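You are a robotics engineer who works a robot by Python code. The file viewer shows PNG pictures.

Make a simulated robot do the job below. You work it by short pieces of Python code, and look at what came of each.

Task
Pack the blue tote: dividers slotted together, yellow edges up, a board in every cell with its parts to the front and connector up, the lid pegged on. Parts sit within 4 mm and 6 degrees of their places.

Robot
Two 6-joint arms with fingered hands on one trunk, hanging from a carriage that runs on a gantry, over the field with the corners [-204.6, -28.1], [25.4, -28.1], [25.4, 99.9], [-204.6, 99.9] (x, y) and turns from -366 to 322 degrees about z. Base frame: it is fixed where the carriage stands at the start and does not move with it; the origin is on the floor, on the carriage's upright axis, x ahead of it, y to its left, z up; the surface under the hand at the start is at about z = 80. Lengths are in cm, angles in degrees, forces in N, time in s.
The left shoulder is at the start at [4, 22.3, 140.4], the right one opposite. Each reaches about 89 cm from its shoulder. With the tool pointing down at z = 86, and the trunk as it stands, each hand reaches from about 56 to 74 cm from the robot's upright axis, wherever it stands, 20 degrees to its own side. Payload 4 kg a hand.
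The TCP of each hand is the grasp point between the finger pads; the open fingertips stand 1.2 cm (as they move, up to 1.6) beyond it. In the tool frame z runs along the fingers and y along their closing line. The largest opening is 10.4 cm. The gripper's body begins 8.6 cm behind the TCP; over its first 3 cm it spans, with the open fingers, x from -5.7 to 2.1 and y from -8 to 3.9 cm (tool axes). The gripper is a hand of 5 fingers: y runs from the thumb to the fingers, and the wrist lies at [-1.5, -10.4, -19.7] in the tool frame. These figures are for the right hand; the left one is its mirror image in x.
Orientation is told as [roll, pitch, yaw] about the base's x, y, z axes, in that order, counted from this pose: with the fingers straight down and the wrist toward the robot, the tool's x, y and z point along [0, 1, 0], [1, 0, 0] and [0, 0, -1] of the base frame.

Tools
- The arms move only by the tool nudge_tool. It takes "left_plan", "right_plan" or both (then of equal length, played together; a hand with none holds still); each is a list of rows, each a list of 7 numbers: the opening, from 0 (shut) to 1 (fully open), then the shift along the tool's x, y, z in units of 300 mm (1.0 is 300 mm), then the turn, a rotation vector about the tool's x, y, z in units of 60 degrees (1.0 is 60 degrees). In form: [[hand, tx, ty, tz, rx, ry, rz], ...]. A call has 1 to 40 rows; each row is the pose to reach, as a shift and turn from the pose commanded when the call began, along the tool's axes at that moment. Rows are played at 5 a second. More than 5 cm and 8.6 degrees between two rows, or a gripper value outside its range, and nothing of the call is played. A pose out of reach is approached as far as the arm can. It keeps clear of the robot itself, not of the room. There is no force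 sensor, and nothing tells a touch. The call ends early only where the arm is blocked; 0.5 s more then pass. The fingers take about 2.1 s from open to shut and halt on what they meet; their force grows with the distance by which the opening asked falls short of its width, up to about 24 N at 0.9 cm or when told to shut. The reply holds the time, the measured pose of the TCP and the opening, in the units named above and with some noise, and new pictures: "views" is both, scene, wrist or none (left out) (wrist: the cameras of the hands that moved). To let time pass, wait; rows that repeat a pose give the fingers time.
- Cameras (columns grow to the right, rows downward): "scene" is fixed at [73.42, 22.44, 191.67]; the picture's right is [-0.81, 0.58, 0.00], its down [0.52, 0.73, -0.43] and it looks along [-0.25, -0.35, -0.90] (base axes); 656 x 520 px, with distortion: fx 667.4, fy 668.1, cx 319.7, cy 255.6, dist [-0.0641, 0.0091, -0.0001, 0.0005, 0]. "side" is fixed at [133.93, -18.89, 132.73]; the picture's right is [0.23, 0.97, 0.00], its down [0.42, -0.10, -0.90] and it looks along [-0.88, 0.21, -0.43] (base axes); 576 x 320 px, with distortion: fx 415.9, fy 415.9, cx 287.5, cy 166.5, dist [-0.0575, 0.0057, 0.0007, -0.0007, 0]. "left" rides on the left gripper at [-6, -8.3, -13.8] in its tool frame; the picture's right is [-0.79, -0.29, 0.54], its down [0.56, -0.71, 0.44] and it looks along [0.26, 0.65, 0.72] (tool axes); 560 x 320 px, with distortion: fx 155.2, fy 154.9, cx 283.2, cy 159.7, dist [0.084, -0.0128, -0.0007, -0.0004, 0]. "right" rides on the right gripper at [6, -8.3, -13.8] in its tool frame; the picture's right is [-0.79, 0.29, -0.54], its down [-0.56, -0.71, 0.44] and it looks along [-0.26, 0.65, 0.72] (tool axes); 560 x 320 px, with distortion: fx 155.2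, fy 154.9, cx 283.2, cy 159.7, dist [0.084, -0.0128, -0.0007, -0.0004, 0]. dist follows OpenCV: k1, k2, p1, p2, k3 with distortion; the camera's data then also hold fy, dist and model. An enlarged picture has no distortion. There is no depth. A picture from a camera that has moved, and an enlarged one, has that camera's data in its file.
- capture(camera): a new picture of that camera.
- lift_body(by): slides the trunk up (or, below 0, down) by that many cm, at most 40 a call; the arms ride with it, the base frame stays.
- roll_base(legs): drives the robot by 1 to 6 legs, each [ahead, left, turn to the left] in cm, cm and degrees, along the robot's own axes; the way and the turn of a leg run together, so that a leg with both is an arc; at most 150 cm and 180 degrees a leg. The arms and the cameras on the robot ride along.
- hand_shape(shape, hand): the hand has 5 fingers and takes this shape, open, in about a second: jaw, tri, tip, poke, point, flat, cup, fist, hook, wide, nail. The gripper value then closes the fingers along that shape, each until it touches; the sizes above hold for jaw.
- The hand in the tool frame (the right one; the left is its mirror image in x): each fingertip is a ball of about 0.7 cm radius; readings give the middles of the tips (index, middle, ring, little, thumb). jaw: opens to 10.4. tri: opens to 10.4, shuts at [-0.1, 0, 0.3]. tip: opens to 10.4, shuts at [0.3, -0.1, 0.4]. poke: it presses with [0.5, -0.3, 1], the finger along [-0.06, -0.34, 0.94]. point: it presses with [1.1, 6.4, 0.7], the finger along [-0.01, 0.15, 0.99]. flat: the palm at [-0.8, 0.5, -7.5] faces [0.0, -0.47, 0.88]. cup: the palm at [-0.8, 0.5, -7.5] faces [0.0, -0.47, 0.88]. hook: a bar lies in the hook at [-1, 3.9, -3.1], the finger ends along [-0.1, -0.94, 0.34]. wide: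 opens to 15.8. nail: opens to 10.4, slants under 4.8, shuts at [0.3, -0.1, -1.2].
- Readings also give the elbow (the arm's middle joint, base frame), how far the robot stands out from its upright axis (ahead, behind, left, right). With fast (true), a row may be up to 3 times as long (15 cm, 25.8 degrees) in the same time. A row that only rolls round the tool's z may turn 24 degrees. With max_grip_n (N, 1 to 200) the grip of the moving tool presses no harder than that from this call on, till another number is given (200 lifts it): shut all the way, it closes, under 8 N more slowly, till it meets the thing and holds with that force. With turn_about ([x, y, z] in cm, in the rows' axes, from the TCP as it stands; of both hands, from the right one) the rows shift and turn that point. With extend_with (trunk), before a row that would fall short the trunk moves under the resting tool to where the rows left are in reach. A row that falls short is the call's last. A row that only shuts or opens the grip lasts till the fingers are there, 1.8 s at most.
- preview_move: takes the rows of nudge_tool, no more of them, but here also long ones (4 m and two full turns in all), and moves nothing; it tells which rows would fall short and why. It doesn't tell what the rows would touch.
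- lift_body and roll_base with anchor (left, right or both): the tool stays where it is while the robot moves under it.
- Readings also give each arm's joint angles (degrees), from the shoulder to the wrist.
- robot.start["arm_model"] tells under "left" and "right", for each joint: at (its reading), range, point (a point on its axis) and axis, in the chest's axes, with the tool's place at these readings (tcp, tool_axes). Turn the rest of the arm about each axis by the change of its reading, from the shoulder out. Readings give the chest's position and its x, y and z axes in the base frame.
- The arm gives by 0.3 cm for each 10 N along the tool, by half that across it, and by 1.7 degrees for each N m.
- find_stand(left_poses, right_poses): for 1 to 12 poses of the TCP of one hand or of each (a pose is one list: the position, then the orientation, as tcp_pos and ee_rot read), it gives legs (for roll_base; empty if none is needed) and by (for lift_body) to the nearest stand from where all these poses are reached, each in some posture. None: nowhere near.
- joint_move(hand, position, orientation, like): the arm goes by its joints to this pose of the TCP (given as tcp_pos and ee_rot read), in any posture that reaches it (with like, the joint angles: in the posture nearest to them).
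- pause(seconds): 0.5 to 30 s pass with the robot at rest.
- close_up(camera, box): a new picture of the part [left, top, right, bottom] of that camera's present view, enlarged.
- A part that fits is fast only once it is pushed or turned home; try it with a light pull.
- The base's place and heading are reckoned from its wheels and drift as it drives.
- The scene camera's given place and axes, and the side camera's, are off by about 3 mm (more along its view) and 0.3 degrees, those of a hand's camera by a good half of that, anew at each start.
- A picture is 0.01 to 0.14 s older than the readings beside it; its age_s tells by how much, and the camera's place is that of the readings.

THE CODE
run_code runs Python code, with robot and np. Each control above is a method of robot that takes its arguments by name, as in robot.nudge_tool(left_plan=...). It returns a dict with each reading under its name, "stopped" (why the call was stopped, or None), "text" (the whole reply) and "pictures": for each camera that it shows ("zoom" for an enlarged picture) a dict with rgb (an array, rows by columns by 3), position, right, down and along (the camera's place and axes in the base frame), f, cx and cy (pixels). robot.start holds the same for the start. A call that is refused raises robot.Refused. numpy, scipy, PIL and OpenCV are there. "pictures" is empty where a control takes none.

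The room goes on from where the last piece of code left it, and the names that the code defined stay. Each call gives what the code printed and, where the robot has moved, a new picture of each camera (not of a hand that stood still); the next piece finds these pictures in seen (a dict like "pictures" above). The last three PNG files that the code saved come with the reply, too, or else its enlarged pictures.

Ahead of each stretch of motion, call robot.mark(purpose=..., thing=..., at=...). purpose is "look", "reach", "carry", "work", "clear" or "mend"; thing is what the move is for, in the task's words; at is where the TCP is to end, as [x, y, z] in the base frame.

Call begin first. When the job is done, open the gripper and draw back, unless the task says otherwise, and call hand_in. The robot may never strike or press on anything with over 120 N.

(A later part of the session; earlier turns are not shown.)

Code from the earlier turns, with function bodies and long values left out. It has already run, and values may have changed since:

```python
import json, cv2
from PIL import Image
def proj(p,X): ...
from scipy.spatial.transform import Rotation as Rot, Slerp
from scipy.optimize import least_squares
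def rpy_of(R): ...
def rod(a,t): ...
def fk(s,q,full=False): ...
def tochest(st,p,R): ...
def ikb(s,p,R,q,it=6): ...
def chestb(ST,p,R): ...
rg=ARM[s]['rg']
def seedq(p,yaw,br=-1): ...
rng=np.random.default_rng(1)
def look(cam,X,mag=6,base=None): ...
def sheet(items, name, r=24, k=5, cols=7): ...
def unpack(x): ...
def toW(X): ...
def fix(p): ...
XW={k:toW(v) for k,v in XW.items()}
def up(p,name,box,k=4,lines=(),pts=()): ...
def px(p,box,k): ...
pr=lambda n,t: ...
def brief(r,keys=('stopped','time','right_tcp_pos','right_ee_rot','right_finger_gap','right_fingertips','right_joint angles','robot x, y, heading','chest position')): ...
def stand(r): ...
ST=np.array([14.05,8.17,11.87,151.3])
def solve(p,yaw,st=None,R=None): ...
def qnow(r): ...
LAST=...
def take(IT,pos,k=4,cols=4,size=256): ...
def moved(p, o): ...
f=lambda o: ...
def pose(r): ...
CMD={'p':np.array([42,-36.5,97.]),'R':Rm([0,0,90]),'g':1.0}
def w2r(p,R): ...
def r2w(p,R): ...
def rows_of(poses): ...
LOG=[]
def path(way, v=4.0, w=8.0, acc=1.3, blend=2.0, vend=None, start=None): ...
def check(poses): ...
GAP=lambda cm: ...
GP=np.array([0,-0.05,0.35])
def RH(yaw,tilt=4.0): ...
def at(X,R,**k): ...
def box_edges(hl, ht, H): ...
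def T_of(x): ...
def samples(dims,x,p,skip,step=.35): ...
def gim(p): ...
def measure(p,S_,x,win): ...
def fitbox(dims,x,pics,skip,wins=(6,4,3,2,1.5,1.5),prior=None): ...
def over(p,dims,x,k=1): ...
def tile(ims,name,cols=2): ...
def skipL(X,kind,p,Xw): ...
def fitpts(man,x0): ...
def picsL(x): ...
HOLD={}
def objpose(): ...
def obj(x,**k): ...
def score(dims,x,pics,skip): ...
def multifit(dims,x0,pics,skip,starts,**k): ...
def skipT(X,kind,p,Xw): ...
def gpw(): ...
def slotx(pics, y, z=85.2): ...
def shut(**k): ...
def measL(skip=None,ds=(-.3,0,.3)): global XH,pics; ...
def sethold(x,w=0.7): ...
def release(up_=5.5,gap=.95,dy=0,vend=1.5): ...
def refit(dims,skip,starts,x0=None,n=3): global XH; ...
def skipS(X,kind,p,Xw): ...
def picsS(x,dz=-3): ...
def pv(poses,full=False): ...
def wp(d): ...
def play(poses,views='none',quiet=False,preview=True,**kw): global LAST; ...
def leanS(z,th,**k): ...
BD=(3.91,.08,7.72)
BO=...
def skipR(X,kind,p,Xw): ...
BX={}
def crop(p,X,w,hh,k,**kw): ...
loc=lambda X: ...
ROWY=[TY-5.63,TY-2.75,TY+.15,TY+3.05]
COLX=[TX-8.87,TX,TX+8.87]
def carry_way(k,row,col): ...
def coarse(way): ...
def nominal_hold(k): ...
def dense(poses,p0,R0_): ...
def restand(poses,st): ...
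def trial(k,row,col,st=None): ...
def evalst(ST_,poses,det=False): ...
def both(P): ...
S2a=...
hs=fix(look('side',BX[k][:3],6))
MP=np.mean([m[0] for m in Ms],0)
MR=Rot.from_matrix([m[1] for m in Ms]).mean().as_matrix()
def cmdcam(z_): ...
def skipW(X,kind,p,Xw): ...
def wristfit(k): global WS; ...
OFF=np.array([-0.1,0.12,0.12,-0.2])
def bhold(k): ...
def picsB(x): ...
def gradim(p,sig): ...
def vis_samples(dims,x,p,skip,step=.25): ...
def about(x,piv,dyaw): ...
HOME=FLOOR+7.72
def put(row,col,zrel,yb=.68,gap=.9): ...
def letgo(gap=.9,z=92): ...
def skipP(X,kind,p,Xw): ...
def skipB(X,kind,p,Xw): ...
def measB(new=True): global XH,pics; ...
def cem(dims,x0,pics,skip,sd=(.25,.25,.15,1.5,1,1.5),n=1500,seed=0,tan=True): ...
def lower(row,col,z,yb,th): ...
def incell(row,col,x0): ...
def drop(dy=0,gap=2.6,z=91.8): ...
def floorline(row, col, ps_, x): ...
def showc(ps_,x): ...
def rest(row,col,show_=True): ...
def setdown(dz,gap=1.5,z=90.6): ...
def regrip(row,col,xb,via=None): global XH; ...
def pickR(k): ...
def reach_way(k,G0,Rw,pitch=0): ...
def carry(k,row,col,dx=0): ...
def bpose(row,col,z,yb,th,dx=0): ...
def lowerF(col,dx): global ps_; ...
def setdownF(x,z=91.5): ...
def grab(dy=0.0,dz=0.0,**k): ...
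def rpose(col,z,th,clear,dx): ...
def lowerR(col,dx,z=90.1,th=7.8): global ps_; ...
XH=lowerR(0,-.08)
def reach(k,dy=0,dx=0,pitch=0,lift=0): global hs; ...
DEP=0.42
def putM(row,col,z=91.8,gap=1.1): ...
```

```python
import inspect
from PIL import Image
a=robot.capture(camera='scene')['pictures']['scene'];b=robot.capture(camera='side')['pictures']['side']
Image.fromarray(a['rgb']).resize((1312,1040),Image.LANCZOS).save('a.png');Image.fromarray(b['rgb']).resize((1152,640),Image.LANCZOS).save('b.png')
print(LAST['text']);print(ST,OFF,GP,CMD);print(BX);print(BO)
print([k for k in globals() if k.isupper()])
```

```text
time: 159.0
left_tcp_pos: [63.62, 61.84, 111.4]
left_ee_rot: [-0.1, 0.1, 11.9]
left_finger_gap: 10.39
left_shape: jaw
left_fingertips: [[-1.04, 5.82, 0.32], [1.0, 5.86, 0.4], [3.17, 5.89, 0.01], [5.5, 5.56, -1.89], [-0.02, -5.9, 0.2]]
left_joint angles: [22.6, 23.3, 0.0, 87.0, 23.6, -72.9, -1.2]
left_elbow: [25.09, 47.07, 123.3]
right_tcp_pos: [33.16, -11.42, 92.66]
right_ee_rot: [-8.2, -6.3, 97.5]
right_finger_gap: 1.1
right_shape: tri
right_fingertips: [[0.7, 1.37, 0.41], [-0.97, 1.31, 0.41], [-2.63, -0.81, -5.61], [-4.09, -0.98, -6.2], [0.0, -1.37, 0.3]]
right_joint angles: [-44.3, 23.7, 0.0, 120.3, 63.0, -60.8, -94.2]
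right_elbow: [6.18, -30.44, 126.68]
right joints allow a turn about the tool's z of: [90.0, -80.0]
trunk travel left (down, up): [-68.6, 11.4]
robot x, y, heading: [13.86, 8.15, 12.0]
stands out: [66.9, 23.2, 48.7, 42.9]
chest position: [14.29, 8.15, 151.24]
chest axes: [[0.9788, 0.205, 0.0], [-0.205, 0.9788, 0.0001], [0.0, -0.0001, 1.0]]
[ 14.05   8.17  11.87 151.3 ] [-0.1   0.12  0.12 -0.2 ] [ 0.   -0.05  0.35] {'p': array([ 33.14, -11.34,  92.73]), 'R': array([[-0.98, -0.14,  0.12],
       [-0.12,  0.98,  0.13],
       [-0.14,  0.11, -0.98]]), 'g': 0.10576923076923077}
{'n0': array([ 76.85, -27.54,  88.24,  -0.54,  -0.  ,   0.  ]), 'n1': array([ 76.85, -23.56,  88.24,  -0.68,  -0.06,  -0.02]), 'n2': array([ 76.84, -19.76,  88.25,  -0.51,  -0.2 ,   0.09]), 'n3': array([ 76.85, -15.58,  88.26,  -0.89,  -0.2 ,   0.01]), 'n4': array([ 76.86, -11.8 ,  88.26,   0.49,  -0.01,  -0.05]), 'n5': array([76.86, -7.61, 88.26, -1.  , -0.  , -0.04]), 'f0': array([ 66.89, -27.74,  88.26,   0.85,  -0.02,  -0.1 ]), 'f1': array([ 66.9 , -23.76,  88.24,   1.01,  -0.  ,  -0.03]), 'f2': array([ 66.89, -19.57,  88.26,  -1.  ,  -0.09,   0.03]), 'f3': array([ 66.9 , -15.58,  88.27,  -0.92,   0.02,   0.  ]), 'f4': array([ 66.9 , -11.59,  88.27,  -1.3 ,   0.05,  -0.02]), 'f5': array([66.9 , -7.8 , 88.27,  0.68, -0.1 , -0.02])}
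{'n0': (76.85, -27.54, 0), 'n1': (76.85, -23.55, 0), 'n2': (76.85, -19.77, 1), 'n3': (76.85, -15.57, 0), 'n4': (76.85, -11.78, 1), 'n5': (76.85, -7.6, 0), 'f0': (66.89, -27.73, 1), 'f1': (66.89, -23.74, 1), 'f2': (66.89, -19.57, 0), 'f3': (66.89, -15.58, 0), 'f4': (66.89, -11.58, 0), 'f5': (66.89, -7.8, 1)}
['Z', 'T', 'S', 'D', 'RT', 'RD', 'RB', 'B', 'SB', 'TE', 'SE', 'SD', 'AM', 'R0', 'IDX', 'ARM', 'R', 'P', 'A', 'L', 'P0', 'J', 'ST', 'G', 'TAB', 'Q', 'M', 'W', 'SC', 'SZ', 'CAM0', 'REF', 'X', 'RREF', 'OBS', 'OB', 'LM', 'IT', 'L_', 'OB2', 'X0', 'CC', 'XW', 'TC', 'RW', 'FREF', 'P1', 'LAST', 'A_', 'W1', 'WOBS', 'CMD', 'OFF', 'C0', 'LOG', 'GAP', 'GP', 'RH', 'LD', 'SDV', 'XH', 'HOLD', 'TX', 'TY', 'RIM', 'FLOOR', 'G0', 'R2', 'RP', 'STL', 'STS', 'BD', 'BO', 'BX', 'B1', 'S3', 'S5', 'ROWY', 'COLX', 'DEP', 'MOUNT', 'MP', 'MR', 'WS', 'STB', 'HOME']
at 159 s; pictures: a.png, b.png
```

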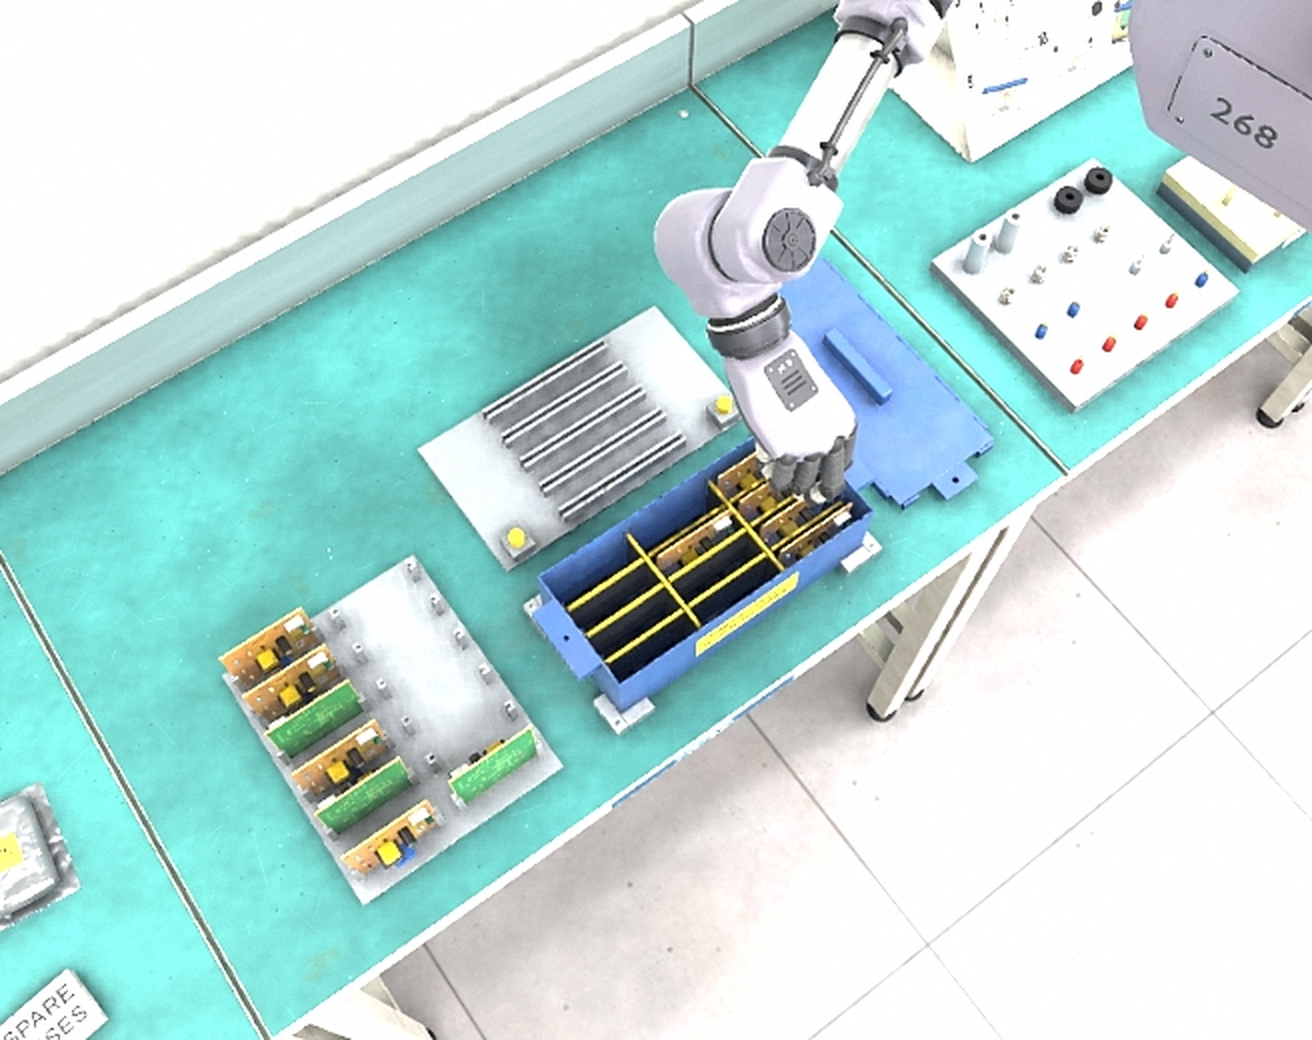

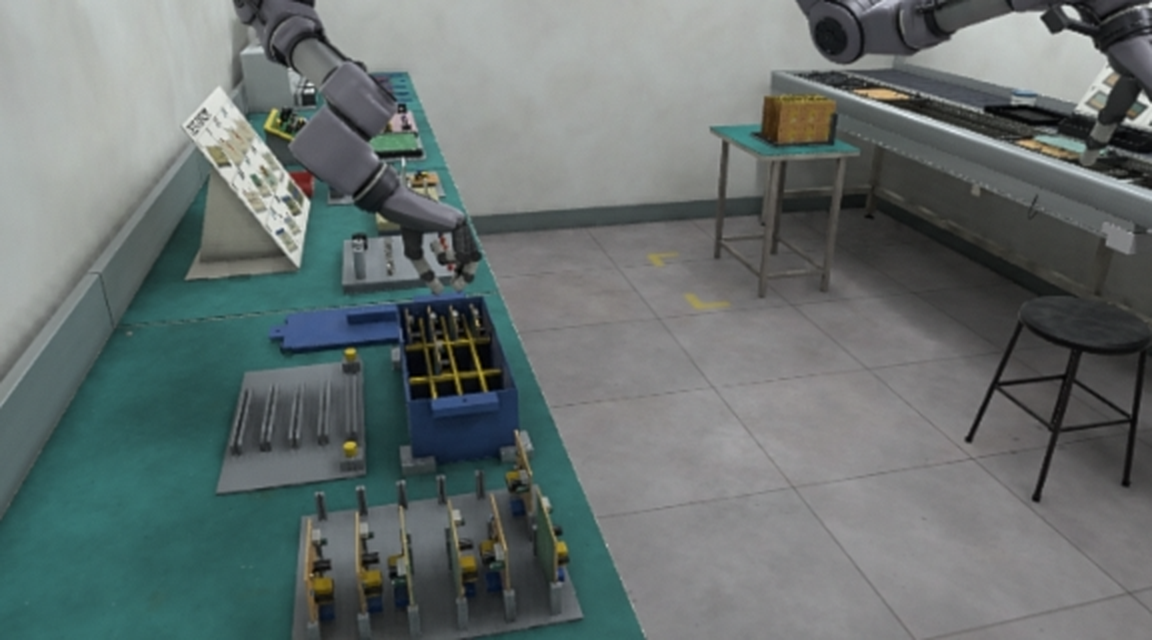

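```python
print(S2a)
def evalR(ST_,poses,det=False):
    out=[];qs=[]
    for X,R_,yw in poses:
        p,R=chestb(ST_,np.array(X)-R_@GP,R_)
        q,e,J,P=ikb('right',p,R,seedq(p,yw-ST_[:,2]),8)
        m=np.minimum(q-rg[:,0],rg[:,1]-q).min(1);m=np.minimum(m,-q[:,4]-5);m=np.minimum(m,(q[:,2]-15)*.6);m=np.minimum(m,(q[:,1]+10)*1.5);m[e>0.3]=-99
        out.append(m);qs.append(q)
    return (np.array(out),np.array(qs)) if det else np.min(out,0)
def PP(pitch):
    P=[];lab=[]
    for k in ['f5','n0','n1','n2','n3','n4','n5']:
        yw=96-180*BO[k][2];R=rod([0,1,0],np.radians(pitch.get(k,0)))@pickR(k)
        for z in(87.8,97.3): P.append(([BX[k][0],BX[k][1],z],R,yw));lab.append((k,z))
    for row,col in[(0,1),(3,1),(0,2),(3,2)]:
        for z,th in((88,{0:7.8,3:5.9}[row]),(97.3,0)):
            P.append(([COLX[col],ROWY[row]+.3,z],rod([1,0,0],np.radians(th))@RH(97,6),97));lab.append((row,col,z))
    P.append(([62,-16,97.3],RH(6,6),6));lab.append('mid')
    return P,lab
P,lab=PP({})
m,q=evalR(np.array([S2a]),P,True)
for l,mm,qq in zip(lab,m,q): print(l,mm.round(),qq.round())
def optR(P,c,sd=(5,6,12,4),n=500,it=6):
    c=np.array(c,float);sd=np.array(sd,float)
    for k in range(it):
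        S_=c+rng.normal(size=(n,4))*sd;S_[:,0]=np.minimum(S_[:,0],25);S_[0]=c
        sc=evalR(S_,P);c=S_[np.argmax(sc)];sd*=0.6
    return c,sc.max()
for i in range(3): print(optR(P,S2a))
P2,_=PP({'n0':-6,'n1':-4})
for i in range(2): print(optR(P2,S2a))
```

```text
[ 16.13  -4.04  37.27 150.92]
('f5', 87.8) [7.] [[ 12.  -5.  55. -40. -94. 130.]]
('f5', 97.3) [5.] [[   9.   -6.   77.  -44. -108.  118.]]
('n0', 87.8) [-99.] [[  21.   41.   25.   88.  -78. -119.]]
('n0', 97.3) [31.] [[ -5.  55.  66. 105. -70. -95.]]
('n1', 87.8) [11.] [[  18.   39.   33.   87.  -74. -112.]]
('n1', 97.3) [34.] [[ -4.  53.  71. 100. -68. -88.]]
('n2', 87.8) [19.] [[ 17.  10.  46. -28. -85. 124.]]
('n2', 97.3) [12.] [[  11.   13.   72.  -26. -103.  115.]]
('n3', 87.8) [20.] [[ 15.  34.  48.  81. -70. -98.]]
('n3', 97.3) [38.] [[  1.  44.  78.  87. -69. -78.]]
('n4', 87.8) [11.] [[ 27.   4.  33. -33. -84. 130.]]
('n4', 97.3) [12.] [[  20.    5.   63.  -33. -103.  117.]]
('n5', 87.8) [22.] [[ 18.  26.  52.  72. -68. -91.]]
('n5', 97.3) [39.] [[  8.  34.  80.  74. -72. -71.]]
(0, 1, 88) [18.] [[-48.  31. 107.  90. -39. -97.]]
(0, 1, 97.3) [5.] [[-61.  40. 131.  61. -34. -60.]]
(3, 1, 88) [26.] [[-40.  14. 111.  63. -50. -83.]]
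(3, 1, 97.3) [12.] [[-46.  13. 132.  47. -61. -62.]]
(0, 2, 88) [29.] [[-37.  38.  99.  97. -44. -95.]]
(0, 2, 97.3) [14.] [[-52.  54. 124.  75. -31. -59.]]
(3, 2, 88) [36.] [[-30.  22. 104.  71. -52. -79.]]
(3, 2, 97.3) [19.] [[-36.  28. 125.  57. -58. -55.]]
mid [29.] [[-35.  11. 115. -24. -47.  52.]]
(array([ 19.07,  -8.84,  45.94, 155.18]), np.float64(6.699449557590517))
(array([ 19.1 ,  -8.89,  46.32, 155.4 ]), np.float64(6.835388760327035))
(array([ 19.11,  -8.91,  46.19, 155.36]), np.float64(6.856332896077632))
(array([ 17.26,  -6.57,  42.01, 153.59]), np.float64(6.917798457012921))
(array([ 16.46,  -5.89,  40.49, 152.68]), np.float64(6.903586694256166))
at 159 s; pictures: none, as the robot has not moved
```

```python
ASG=[('f5',3,1,0),('n5',2,1,0),('n4',0,1,0),('n3',3,2,0),('n2',2,2,0),('n1',1,2,-4),('n0',0,2,-7)]
def PA(ASG):
    P=[];lab=[]
    for k,row,col,pt in ASG:
        yw=96-180*BO[k][2];R=rod([0,1,0],np.radians(pt))@pickR(k)
        for z in(87.8,97.3): P.append(([BX[k][0],BX[k][1],z],R,yw));lab.append((k,z))
        Rp=rod([0,0,1],np.pi*BO[k][2])@R
        for z,th in((88,{0:7.8,3:5.9}.get(row,0)),(97.3,0)):
            P.append(([COLX[col],ROWY[row]+.3,z],rod([1,0,0],np.radians(th))@Rp,97));lab.append((row,col,z))
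    return P,lab
P,lab=PA(ASG)
for i in range(3): print(optR(P,[16.3,-5,39,151.3],sd=(5,6,12,0)))
c,_=optR(P,[16.3,-5,39,151.3],sd=(3,3,6,0));m,q=evalR(np.array([c]),P,True)
for l,mm,qq in zip(lab,m,q): print(l,mm.round(),qq.round())
```

```text
(array([ 15.25,  -4.75,  38.08, 151.3 ]), np.float64(6.647070267511487))
(array([ 15.31,  -4.95,  38.28, 151.3 ]), np.float64(6.634435510896503))
(array([ 15.3 ,  -5.03,  38.4 , 151.3 ]), np.float64(6.64111323784779))
('f5', 87.8) [8.] [[ 14.  -5.  51. -39. -94. 132.]]
('f5', 97.3) [7.] [[  10.   -5.   74.  -42. -108.  119.]]
(3, 1, 88) [27.] [[-39.  13. 110.  63. -49. -81.]]
(3, 1, 97.3) [13.] [[-45.  13. 131.  46. -60. -61.]]
('n5', 87.8) [19.] [[ 21.  26.  47.  72. -67. -94.]]
('n5', 97.3) [37.] [[  9.  34.  77.  74. -72. -72.]]
(2, 1, 88) [25.] [[-41.  14. 112.  56. -50. -75.]]
(2, 1, 97.3) [13.] [[-49.  21. 131.  50. -52. -59.]]
('n4', 87.8) [7.] [[ 30.   4.  26. -33. -82. 132.]]
('n4', 97.3) [13.] [[  21.    5.   59.  -32. -102.  119.]]
(0, 1, 88) [19.] [[-47.  30. 106.  90. -39. -96.]]
(0, 1, 97.3) [7.] [[-59.  38. 130.  60. -35. -59.]]
('n3', 87.8) [17.] [[  17.   33.   43.   81.  -70. -101.]]
('n3', 97.3) [36.] [[  3.  44.  76.  87. -69. -79.]]
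(3, 2, 88) [37.] [[-29.  22. 103.  70. -51. -78.]]
(3, 2, 97.3) [20.] [[-35.  27. 124.  56. -57. -54.]]
('n2', 87.8) [16.] [[ 19.  11.  42. -27. -84. 125.]]
('n2', 97.3) [13.] [[  13.   14.   69.  -25. -102.  116.]]
(2, 2, 88) [35.] [[-31.  24. 105.  64. -52. -72.]]
(2, 2, 97.3) [20.] [[-39.  35. 124.  61. -49. -54.]]
('n1', 87.8) [15.] [[  13.   40.   40.   90.  -69. -111.]]
('n1', 97.3) [35.] [[ -6.  54.  74. 101. -63. -90.]]
(1, 2, 88) [30.] [[-36.  27. 106.  67. -45. -76.]]
(1, 2, 97.3) [19.] [[-46.  41. 125.  61. -39. -56.]]
('n0', 87.8) [12.] [[  12.   43.   35.   95.  -69. -119.]]
('n0', 97.3) [34.] [[-11.  58.  72. 109. -59. -98.]]
(0, 2, 88) [26.] [[-40.  36. 101.  95. -36. -99.]]
(0, 2, 97.3) [13.] [[-53.  48. 125.  62. -28. -57.]]
at 159 s; pictures: none, as the robot has not moved
```

```python
S2=np.array([15.6,-4.7,38.2,151.3])
def nomh(k,pitch):
    R=rod([0,1,0],np.radians(pitch))@pickR(k);x=BX[k];pw=np.array([x[0],x[1],88.26-DEP])-R@GP;Ro=rod([0,0,1],-np.pi*BO[k][2]);HOLD.update(t=R.T@(np.array([x[0],x[1],88.26])-pw),R=R.T@Ro)
for k,row,col,pt in ASG:
    nomh(k,pt);G0=np.array([45,-15,93.])
    way=[at(G0,RH(97,6))]+reach_way(k,G0,RH(97,6),pt)+carry_way(k,row,col)+[obj([COLX[col],ROWY[row]+.3,88.3,6*(row in(0,3)),0,0])]
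    ps=restand(coarse(way),S2)
    try: t=pv(ps).split('\n')[0]
    except Exception as e: t=str(e)
    print(k,row,col,check(dense(ps,CMD['p'],CMD['R'])),t[:250])
m,q=evalR(np.array([S2]),P,True);Rz=rod([0,0,1],np.radians(S2[2]))
E=np.array([[Rz@a+S2[[0,1,3]] for a in fk('right',qq[0],True)[2]] for qq in q]);print(E[:,2].min(0),E[:,2].max(0),E[:,4].min(0),E[:,4].max(0))
```

```text
f5 3 1 (9.9, 23, [10.0, -5.0, 71.0, -41.0, -105.0, 122.0]) right hand would fall short: row 3, 4, 5, 6, 7, 8, 9, 10 (row 3: joint 5 at its end (1 is at the shoulder); short by 4.1 cm and 106.0 degrees; another posture of the arm reaches the last pose; with extend_with the robot looks for a place from which t
n5 2 1 (13.8, 21, [-48.0, 24.0, 130.0, 52.0, -52.0, -58.0]) every row is in reach
n4 0 1 (6.9, 40, [-59.0, 39.0, 129.0, 58.0, -32.0, -55.0]) right hand would fall short: row 3, 4, 5, 6, 7, 8, 9, 10 (row 3: joint 6 at its end (1 is at the shoulder); short by 4.2 cm and 83.0 degrees; another posture of the arm reaches the last pose; with extend_with the robot looks for a place from which th
n3 3 2 (19.1, 1, [-47.0, 30.0, 120.0, 63.0, -45.0, -67.0]) every row is in reach
n2 2 2 (15.3, 24, [6.0, 12.0, 78.0, -28.0, -100.0, 110.0]) right hand would fall short: row 3, 4, 5, 6, 7, 8, 9, 10 (row 3: joint 5, 6 at its end (1 is at the shoulder); short by 4.2 cm and 86.0 degrees; another posture of the arm reaches the last pose; with extend_with the robot looks for a place from which
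n1 1 2 (19.1, 1, [-47.0, 30.0, 120.0, 63.0, -45.0, -67.0]) every row is in reach
n0 0 2 (14.3, 22, [-52.0, 45.0, 123.0, 64.0, -30.0, -60.0]) every row is in reach
[ 20.03 -50.18 118.07] [ 52.91  -9.95 135.12] [ 44.77 -39.75 105.05] [ 79.65   4.4  116.38]
at 159 s; pictures: scene, side
```

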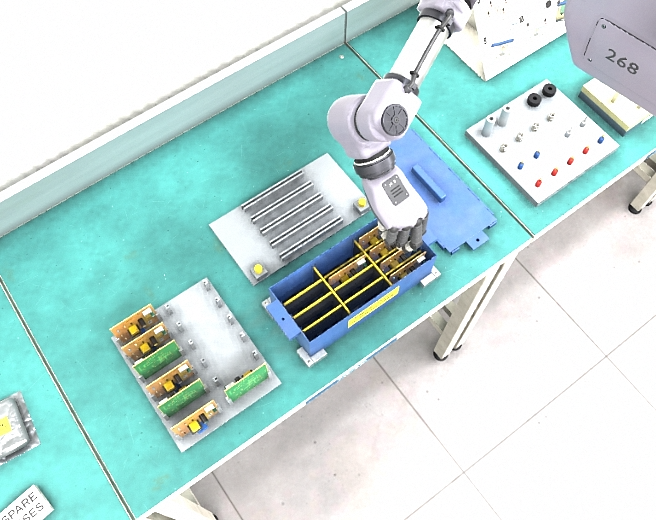

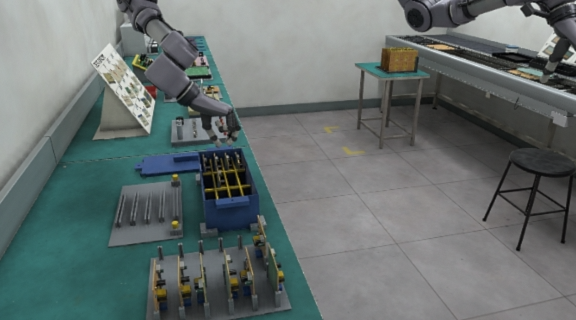

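```python
def rows_of(poses):
    out=[];prev=np.zeros(3)
    for p,R,g_ in poses:
        rv=Rot.from_matrix(CMD['R'].T@R).as_rotvec(degrees=True);n=np.linalg.norm(rv)
        if n>60:
            alt=rv*(n-360)/n
            if np.linalg.norm(alt-prev)<np.linalg.norm(rv-prev): rv=alt
        prev=rv
        out.append([float(np.clip(g_,0,1)),*((CMD['R'].T@(p-CMD['p']))/30).tolist(),*(rv/60).tolist()])
    return out
for k,row,col,pt in ASG:
    if not BO[k][2]: continue
    nomh(k,pt);G0=np.array([45,-15,93.])
    way=[at(G0,RH(97,6))]+reach_way(k,G0,RH(97,6),pt)+carry_way(k,row,col)+[obj([COLX[col],ROWY[row]+.3,88.3,6*(row in(0,3)),0,0])]
    ps=restand(coarse(way),S2)
    try: t=pv(ps).split('\n')[0]
    except Exception as e: t=str(e)
    print(k,row,col,t[:350])
```

```text
f5 3 1 every row is in reach
n4 0 1 every row is in reach
n2 2 2 every row is in reach
at 159 s; pictures: scene, side
```

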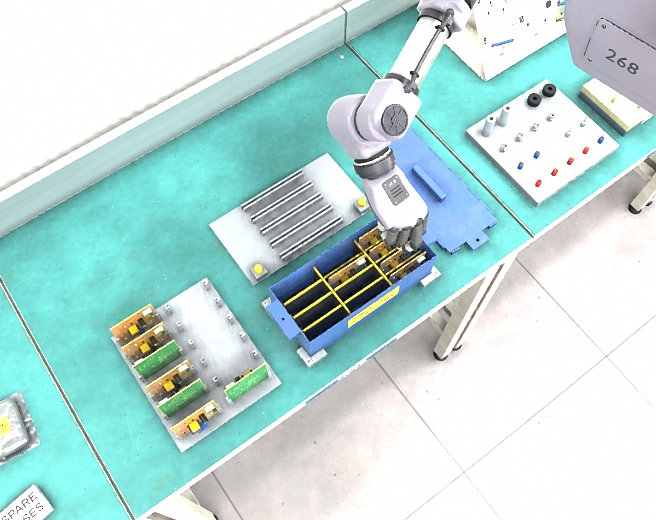

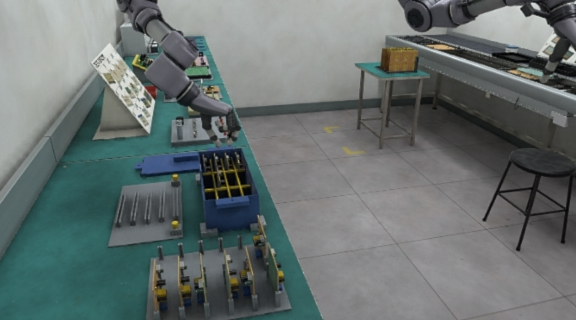

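```python
turn=S2[2]-ST[2];d=rod([0,0,1],-np.radians(ST[2]+turn/2))@np.r_[S2[:2]-ST[:2],0];print(d,turn)
pc0,Rc0=tochest(ST,CMD['p'],CMD['R']);ST_old=ST.copy();CMD_old=dict(CMD)
robot.mark(purpose='reach',thing='board',at=[*BX['n5'][:2],88])
r=robot.roll_base(legs=[[float(d[0]),float(d[1]),float(turn)]]);LAST=r;print(r['text'])
RS=[r]+[robot.capture(camera='right') for i in range(6)]
print(RS[1].keys())
```

```text
[ -4.04 -12.32   0.  ] 26.330000000000005
time: 160.8
left_tcp_pos: [36.2, 65.09, 111.38]
left_ee_rot: [0.0, 0.0, 38.1]
left_finger_gap: 10.39
left_shape: jaw
left_fingertips: [[-1.04, 5.82, 0.32], [1.0, 5.86, 0.4], [3.17, 5.89, 0.01], [5.5, 5.56, -1.89], [-0.02, -5.9, 0.2]]
left_joint angles: [22.6, 23.3, 0.0, 87.0, 23.6, -72.9, -1.2]
left_elbow: [8.52, 35.19, 123.37]
right_tcp_pos: [41.51, -13.9, 92.56]
right_ee_rot: [-8.0, -6.3, 123.8]
right_finger_gap: 1.1
right_shape: tri
right_fingertips: [[0.7, 1.37, 0.41], [-0.97, 1.31, 0.41], [-2.63, -0.81, -5.61], [-4.09, -0.98, -6.2], [0.0, -1.37, 0.3]]
right_joint angles: [-44.2, 23.6, 0.0, 120.2, 63.1, -60.9, -94.3]
right_elbow: [25.43, -43.09, 126.34]
trunk travel left (down, up): [-68.6, 11.4]
robot x, y, heading: [16.08, -5.14, 37.9]
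stands out: [66.8, 23.2, 48.7, 42.9]
chest position: [15.9, -4.98, 151.26]
chest axes: [[0.7865, 0.6176, -0.0001], [-0.6176, 0.7865, 0.0001], [0.0002, 0.0, 1.0]]
dict_keys(['stopped', 'text', 'taken', 'pictures'])
at 161 s; pictures: scene, right, left, side
```

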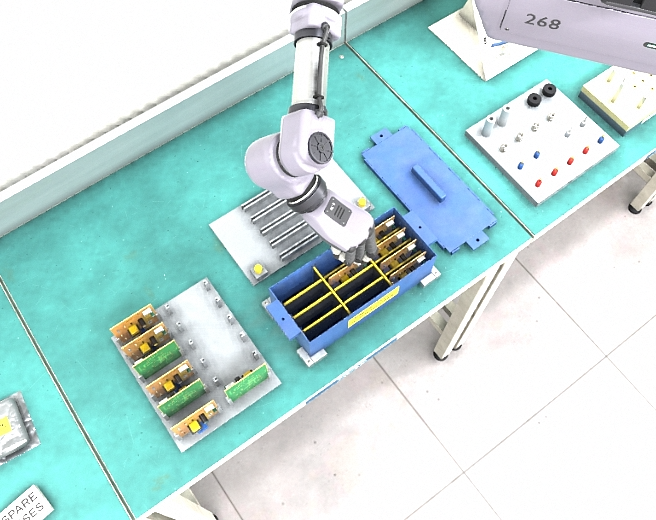

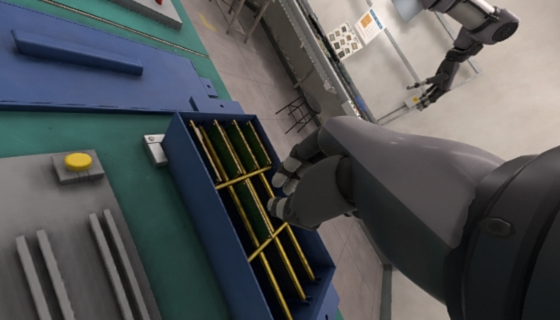

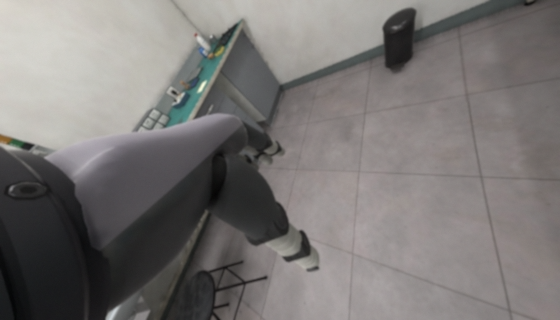

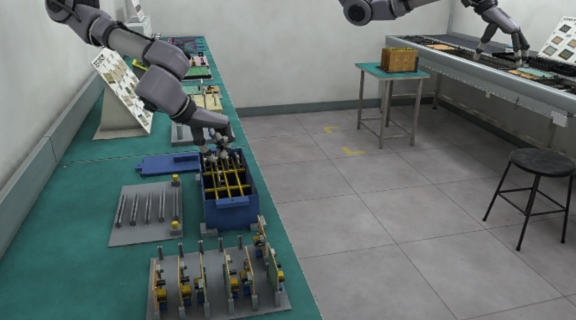

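```python
cams=[x['pictures']['right'] for x in RS[1:]]+[robot.capture(camera='right')['pictures']['right'] for i in range(10)]
def tcp_of(c):
    Rc=np.array([c['right'],c['down'],c['along']]).T;u_,_,v_=np.linalg.svd(Rc);Rc=u_@v_;R=Rc@MR.T;return np.array(c['position'])-R@MP,R
tp=[tcp_of(c) for c in cams];pm=np.mean([t[0] for t in tp],0);Rmn=Rot.from_matrix([t[1] for t in tp]).mean().as_matrix()
print(np.std([t[0] for t in tp],0),pm,rpy_of(Rmn),pose(LAST)[0])
print(stand(LAST))
ST=np.array([15.95,-5.04,38.12,151.3]);Rz=rod([0,0,1],np.radians(ST[2]))
pn,Rn=Rz@pc0+ST[[0,1,3]],Rz@Rc0;print(pn,rpy_of(Rn),pm-pn,Rot.from_matrix(Rmn@Rn.T).as_rotvec(degrees=True))
print(LOG[-4:])
LREF=[fix(look('scene',X,6)) for X in([17,-36,81],[17,-21,82],[17,-7,81],[30.2,-24.75,83],[53.6,-24.75,83])]+[fix(look('side',X,6)) for X in([17,-32,81],[17,-21,82],[30.2,-24.75,83],[53.6,-24.75,83])]
LWR=[look('right',X,4) for X in([17,-21,82],[17,-7,81],[30.2,-24.75,83],[28.5,-18,86],[28.5,-8,88],[42,-12,87],[55,-10,88])]
tile([np.asarray(p['rgb']) for p in LWR],'a.png',3)
```

```text
[0. 0. 0.] [ 41.56 -13.9   92.74] [ -8.15  -6.39 123.62] [ 41.51 -13.9   92.56]
[ 15.9   -4.98  38.14 151.26]
[ 41.7  -14.09  92.73] [ -8.1   -6.43 124.08] [-0.14  0.19  0.01] [-0.01 -0.06 -0.46]
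[(153.6, array([ 0.08,  0.21, -0.18]), array([ 0.18,  0.11, -0.07])), (156.1, array([ 0.01, -0.03, -0.33]), array([-0.13, -0.01, -0.43])), (156.9, array([ 0.14, -0.01, -0.17]), array([-0.03, -0.  , -0.43])), (159.0, array([ 0.02, -0.08, -0.07]), array([-0.12, -0.11, -0.34]))]
at 161 s; pictures: a.png
```

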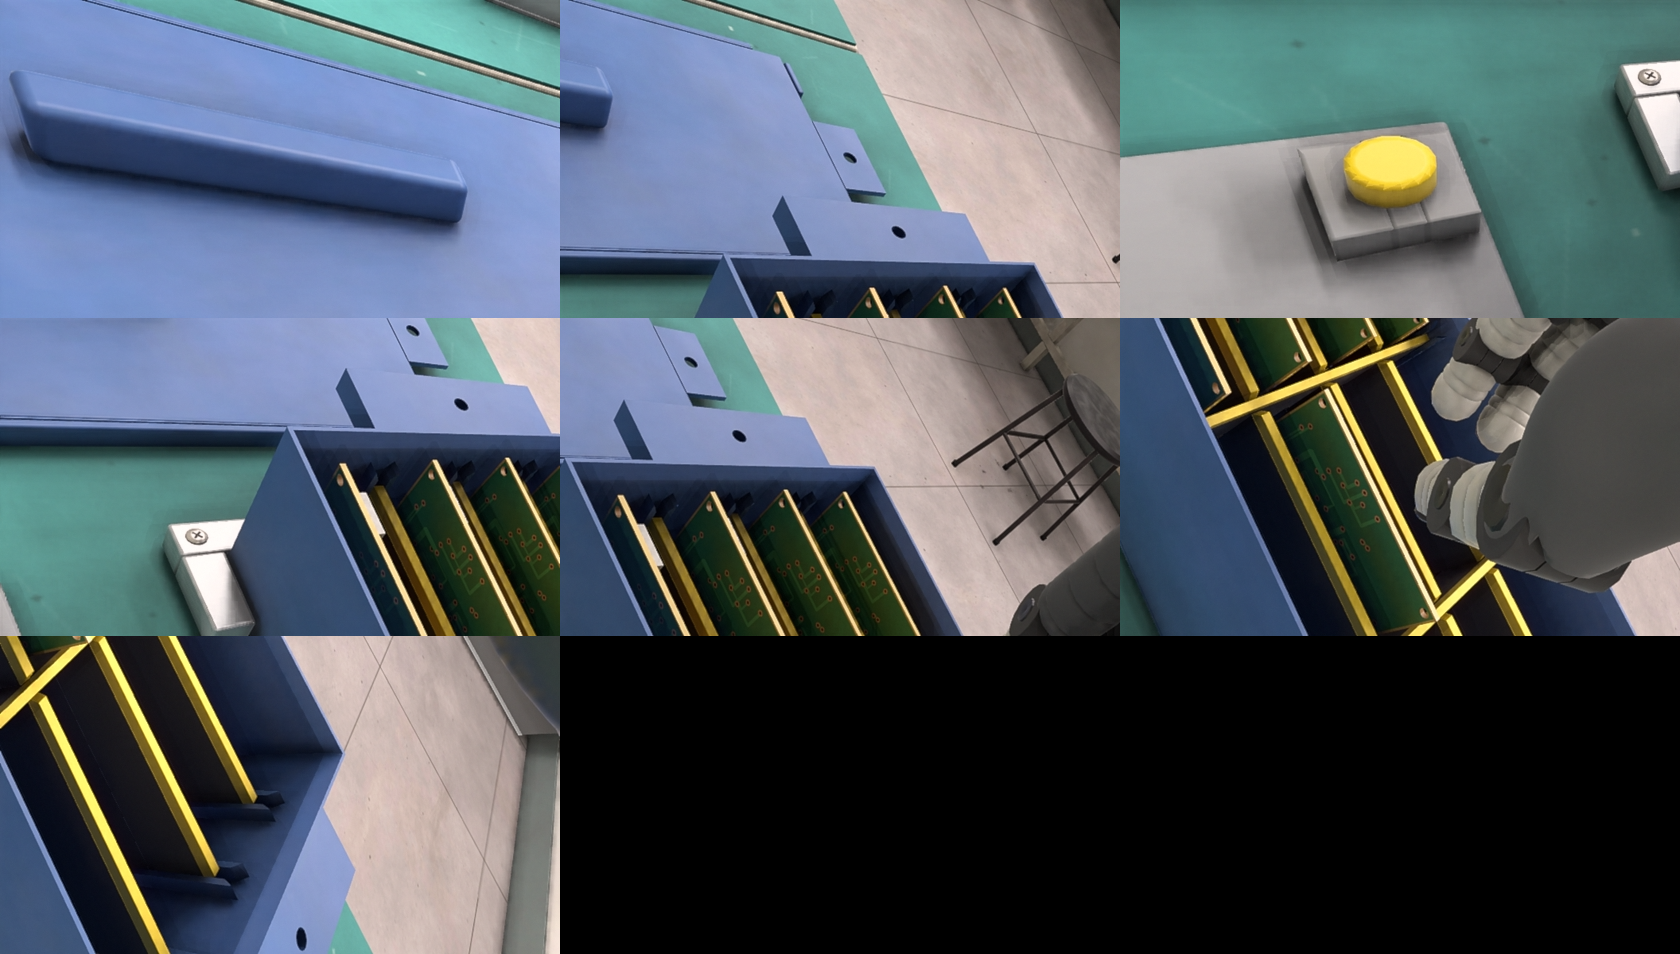

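```python
CMD.update(p=pn.copy(),R=Rn.copy())
man=[(1,'h-',338,232),(1,'f--',223,196),(1,'f-+',406,214),(1,'c--',163,254.5),(1,'c-+',475,263.5),(3,'s--',196,218),(3,'c--',287,108.5),(3,'h-',461,86.5),(6,'c++',343,116),(6,'h+',301,302),(6,'f++',355,234),(4,'c-+',315,149),(4,'h-',179,118)]
IT=[(LWR[i],k,u,v) for i,k,u,v in man]
sheet([(p,u,v,k) for p,k,u,v in IT],'a.png',r=16,k=8,cols=5)
def fitoff(IT,o0=None):
    f=lambda o:np.concatenate([proj(moved(p,o),XW[k])[0]-[u,v] for p,k,u,v in IT])
    s=least_squares(f,OFF.copy() if o0 is None else o0);return s.x,s.fun.reshape(-1,2)
print(fitoff(IT))
```

```text
(array([-0.2 , -0.03,  0.07, -0.01]), array([[ 0.5 ,  0.77],
       [-0.66, -0.8 ],
       [-1.32, -0.05],
       [ 0.28, -0.08],
       [-0.88, -0.45],
       [ 1.49, -0.95],
       [-0.07,  0.03],
       [-0.04,  0.52],
       [ 1.26,  1.48],
       [-0.01,  0.17],
       [-0.09, -0.99],
       [-0.96, -0.18],
       [ 0.06,  0.68]]))
at 161 s; pictures: a.png
```

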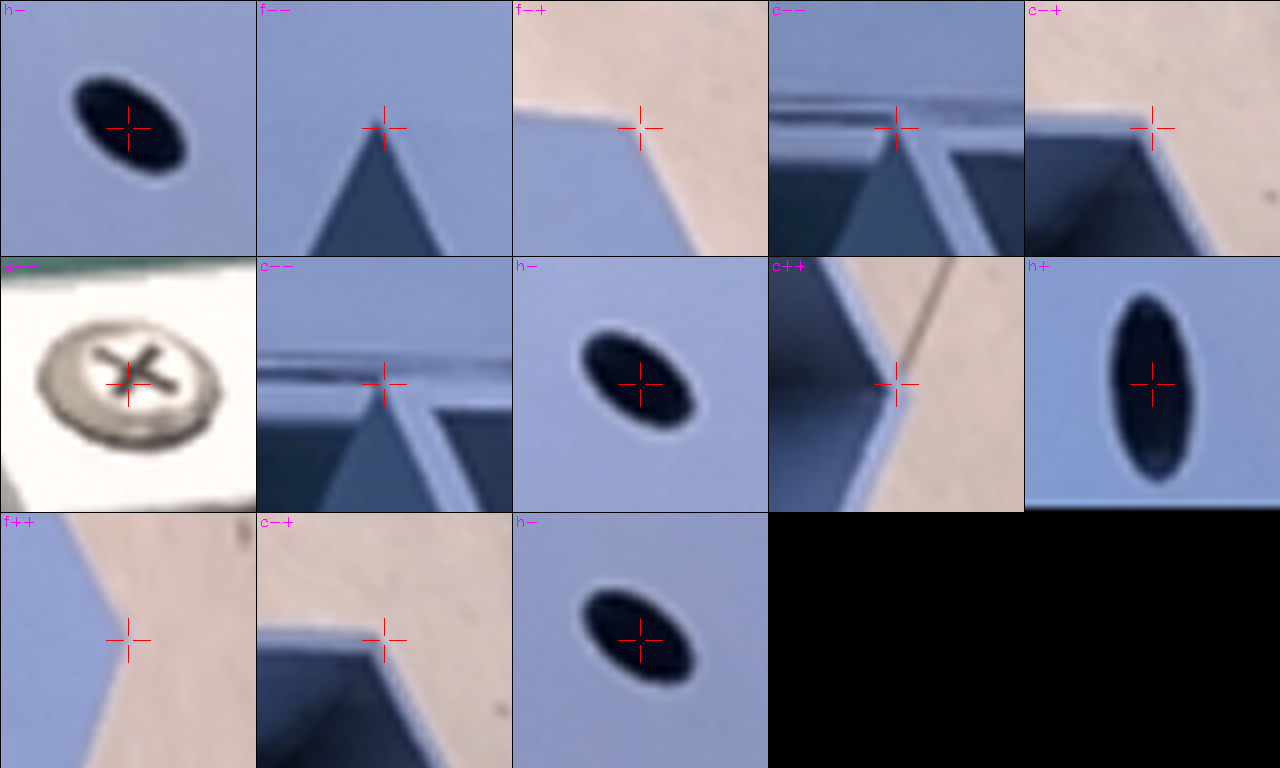

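```python
OFF=np.array([-.2,-.03,.08,-.02])
CMD.update(p=np.array([41.57,-13.95,92.76]),R=rod([0,0,1],np.radians(-.1))@Rn)
NL=len(LOG)
reach('n5',dy=.1)
```

```text
13 (23.3, 0, [-43.0, 24.0, 120.0, 64.0, -61.0, -93.0])
t 163.8 rows 13 W [77.11 -7.63 88.15] err [ 0.26 -0.13 -0.04] [ 0.22 -0.18  0.16] gap 1.1 q [ 20.  26.  48.  72. -67. -93.]
px per cm 98.52387753394527
at 164 s; pictures: scene, right, side, a.png
```

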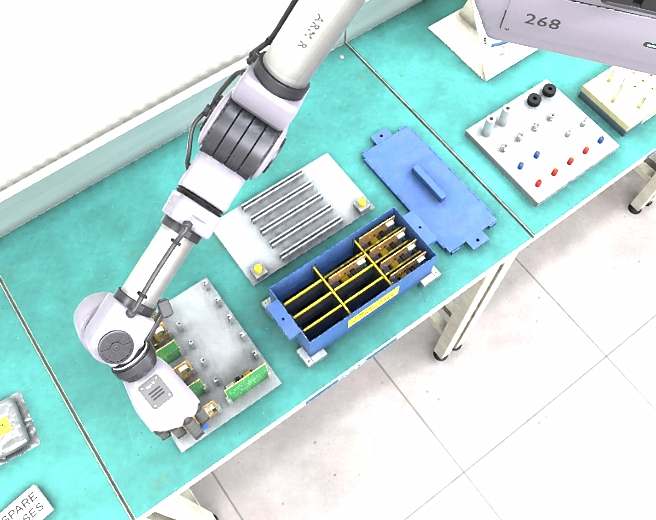

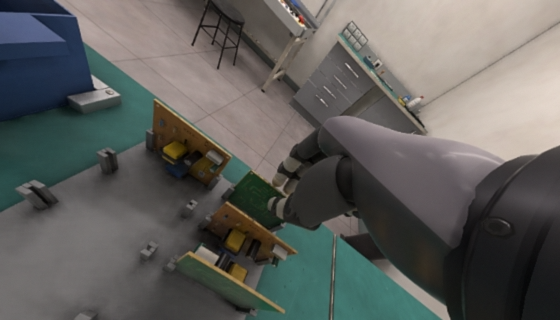

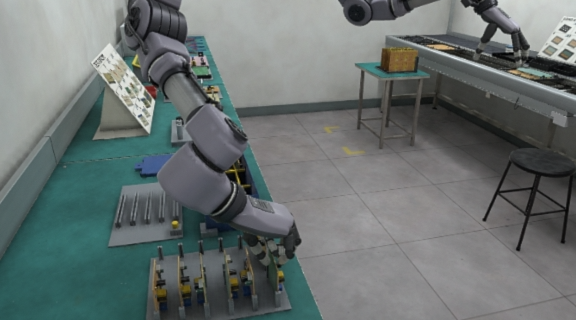

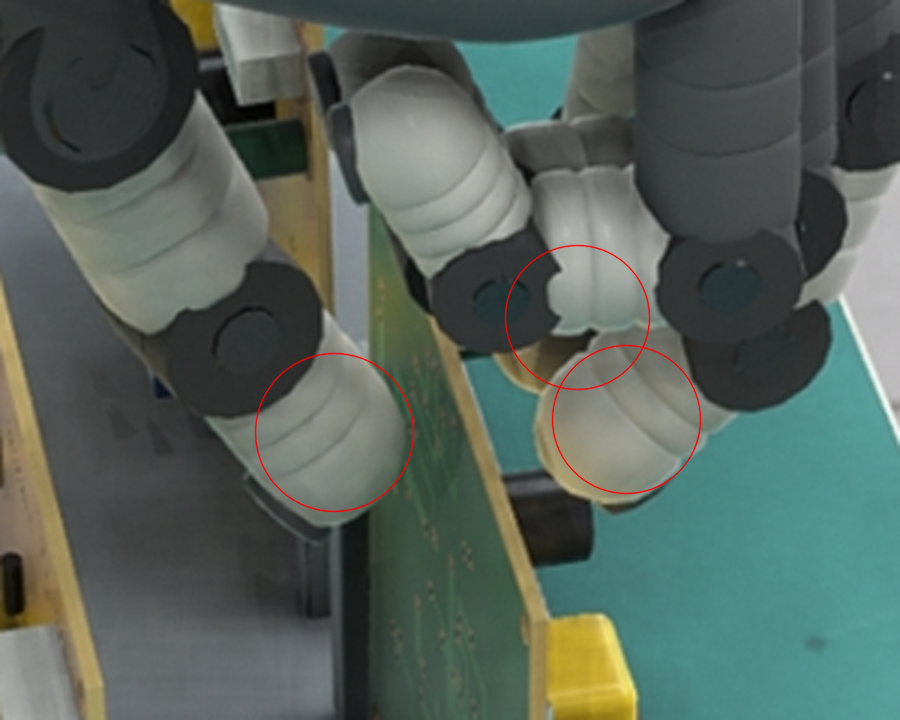

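```python
grab(max_grip_n=12)
carry('n5',3,1,0)
```

```text
t 165.6 rows 1 W [77.16 -7.62 88.12] err [ 0.31 -0.12 -0.07] [-0.08 -0.21 -0.04] gap 0.01 q [ 20.  26.  47.  72. -67. -93.]
[[0.55, 0.65, 0.36], [-0.99, 0.46, 0.41], [-2.71, -0.69, -6.35], [-4.11, -0.89, -6.85], [0.01, -0.52, 0.32]]
14 (14.4, 12, [-43.0, 12.0, 130.0, 46.0, -61.0, -61.0])
t 168.9 rows 14 W [41.96 -8.25 96.49] err [-0.02  0.22 -0.29] [ 0.03 -0.3  -0.15] gap 0.01 q [-44.   9. 129.  44. -61. -64.]
[[0.55, 0.65, 0.36], [-0.99, 0.46, 0.41], [-2.67, -0.51, -6.58], [-4.32, -0.85, -6.99], [0.01, -0.52, 0.32]]
201 [41.86 -8.18 96.61  0.07 -0.08 -1.19] [-0.12  0.31 -0.34  0.07 -0.08 -1.19]
201 [41.87 -8.18 96.68  0.    0.41 -1.05] [-0.12  0.31 -0.27  0.    0.41 -1.05]
199 [41.87 -8.18 96.68  0.02  0.39 -1.04] [-0.11  0.3  -0.27  0.02  0.39 -1.04]
at 169 s; pictures: scene, right, side, a.png
```

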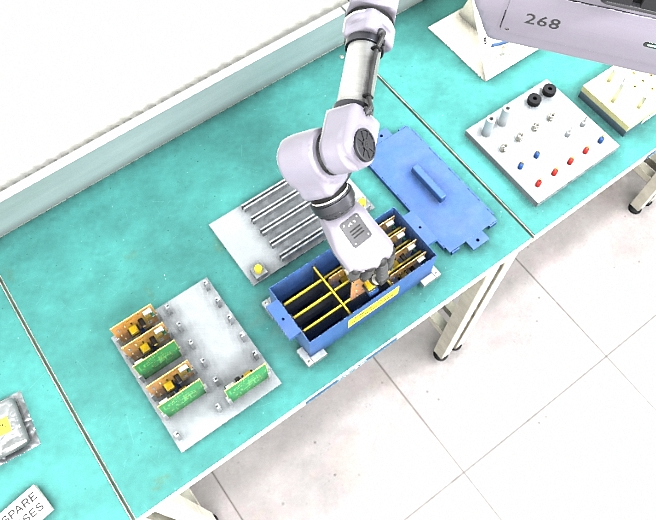

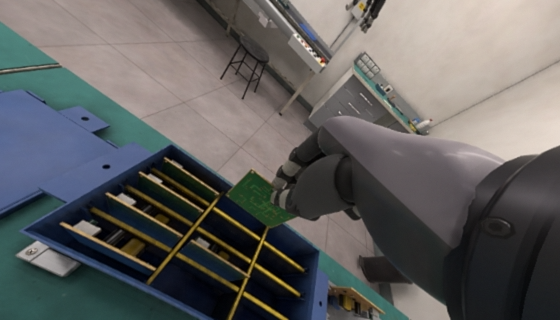

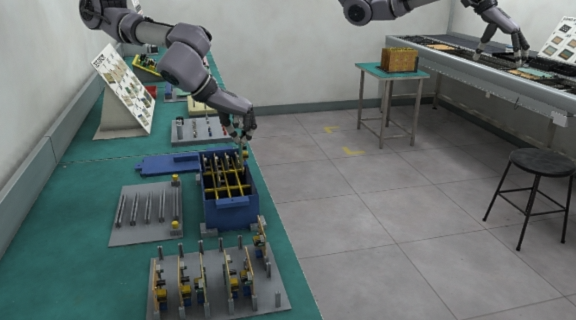

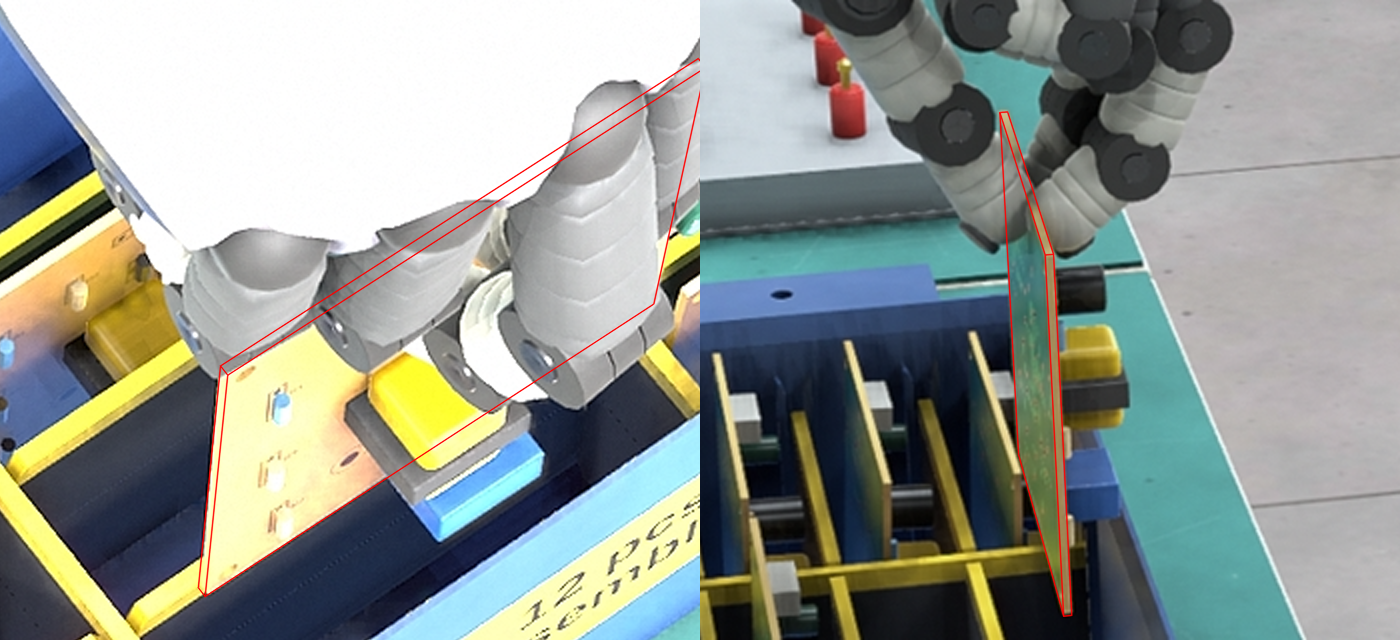

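```python
XH=np.array([41.865,-8.18,96.65,.03,.2,-1.1]);XH=lowerF(1,0);print(XH)
```

```text
t 170.9 rows 8 W [42.08 -9.16 88.39] err [-0.    0.12  0.03] [-0.01  0.04  0.15] gap 0.01 q [-39.  14. 110.  63. -50. -83.]
held [-0.01 -0.01 -0.09  0.23  0.23 -0.17] yb 0.7203302584982492
[41.97 -9.16 88.36  6.13  0.23 -0.17]
at 171 s; pictures: scene, right, side, a.png
```

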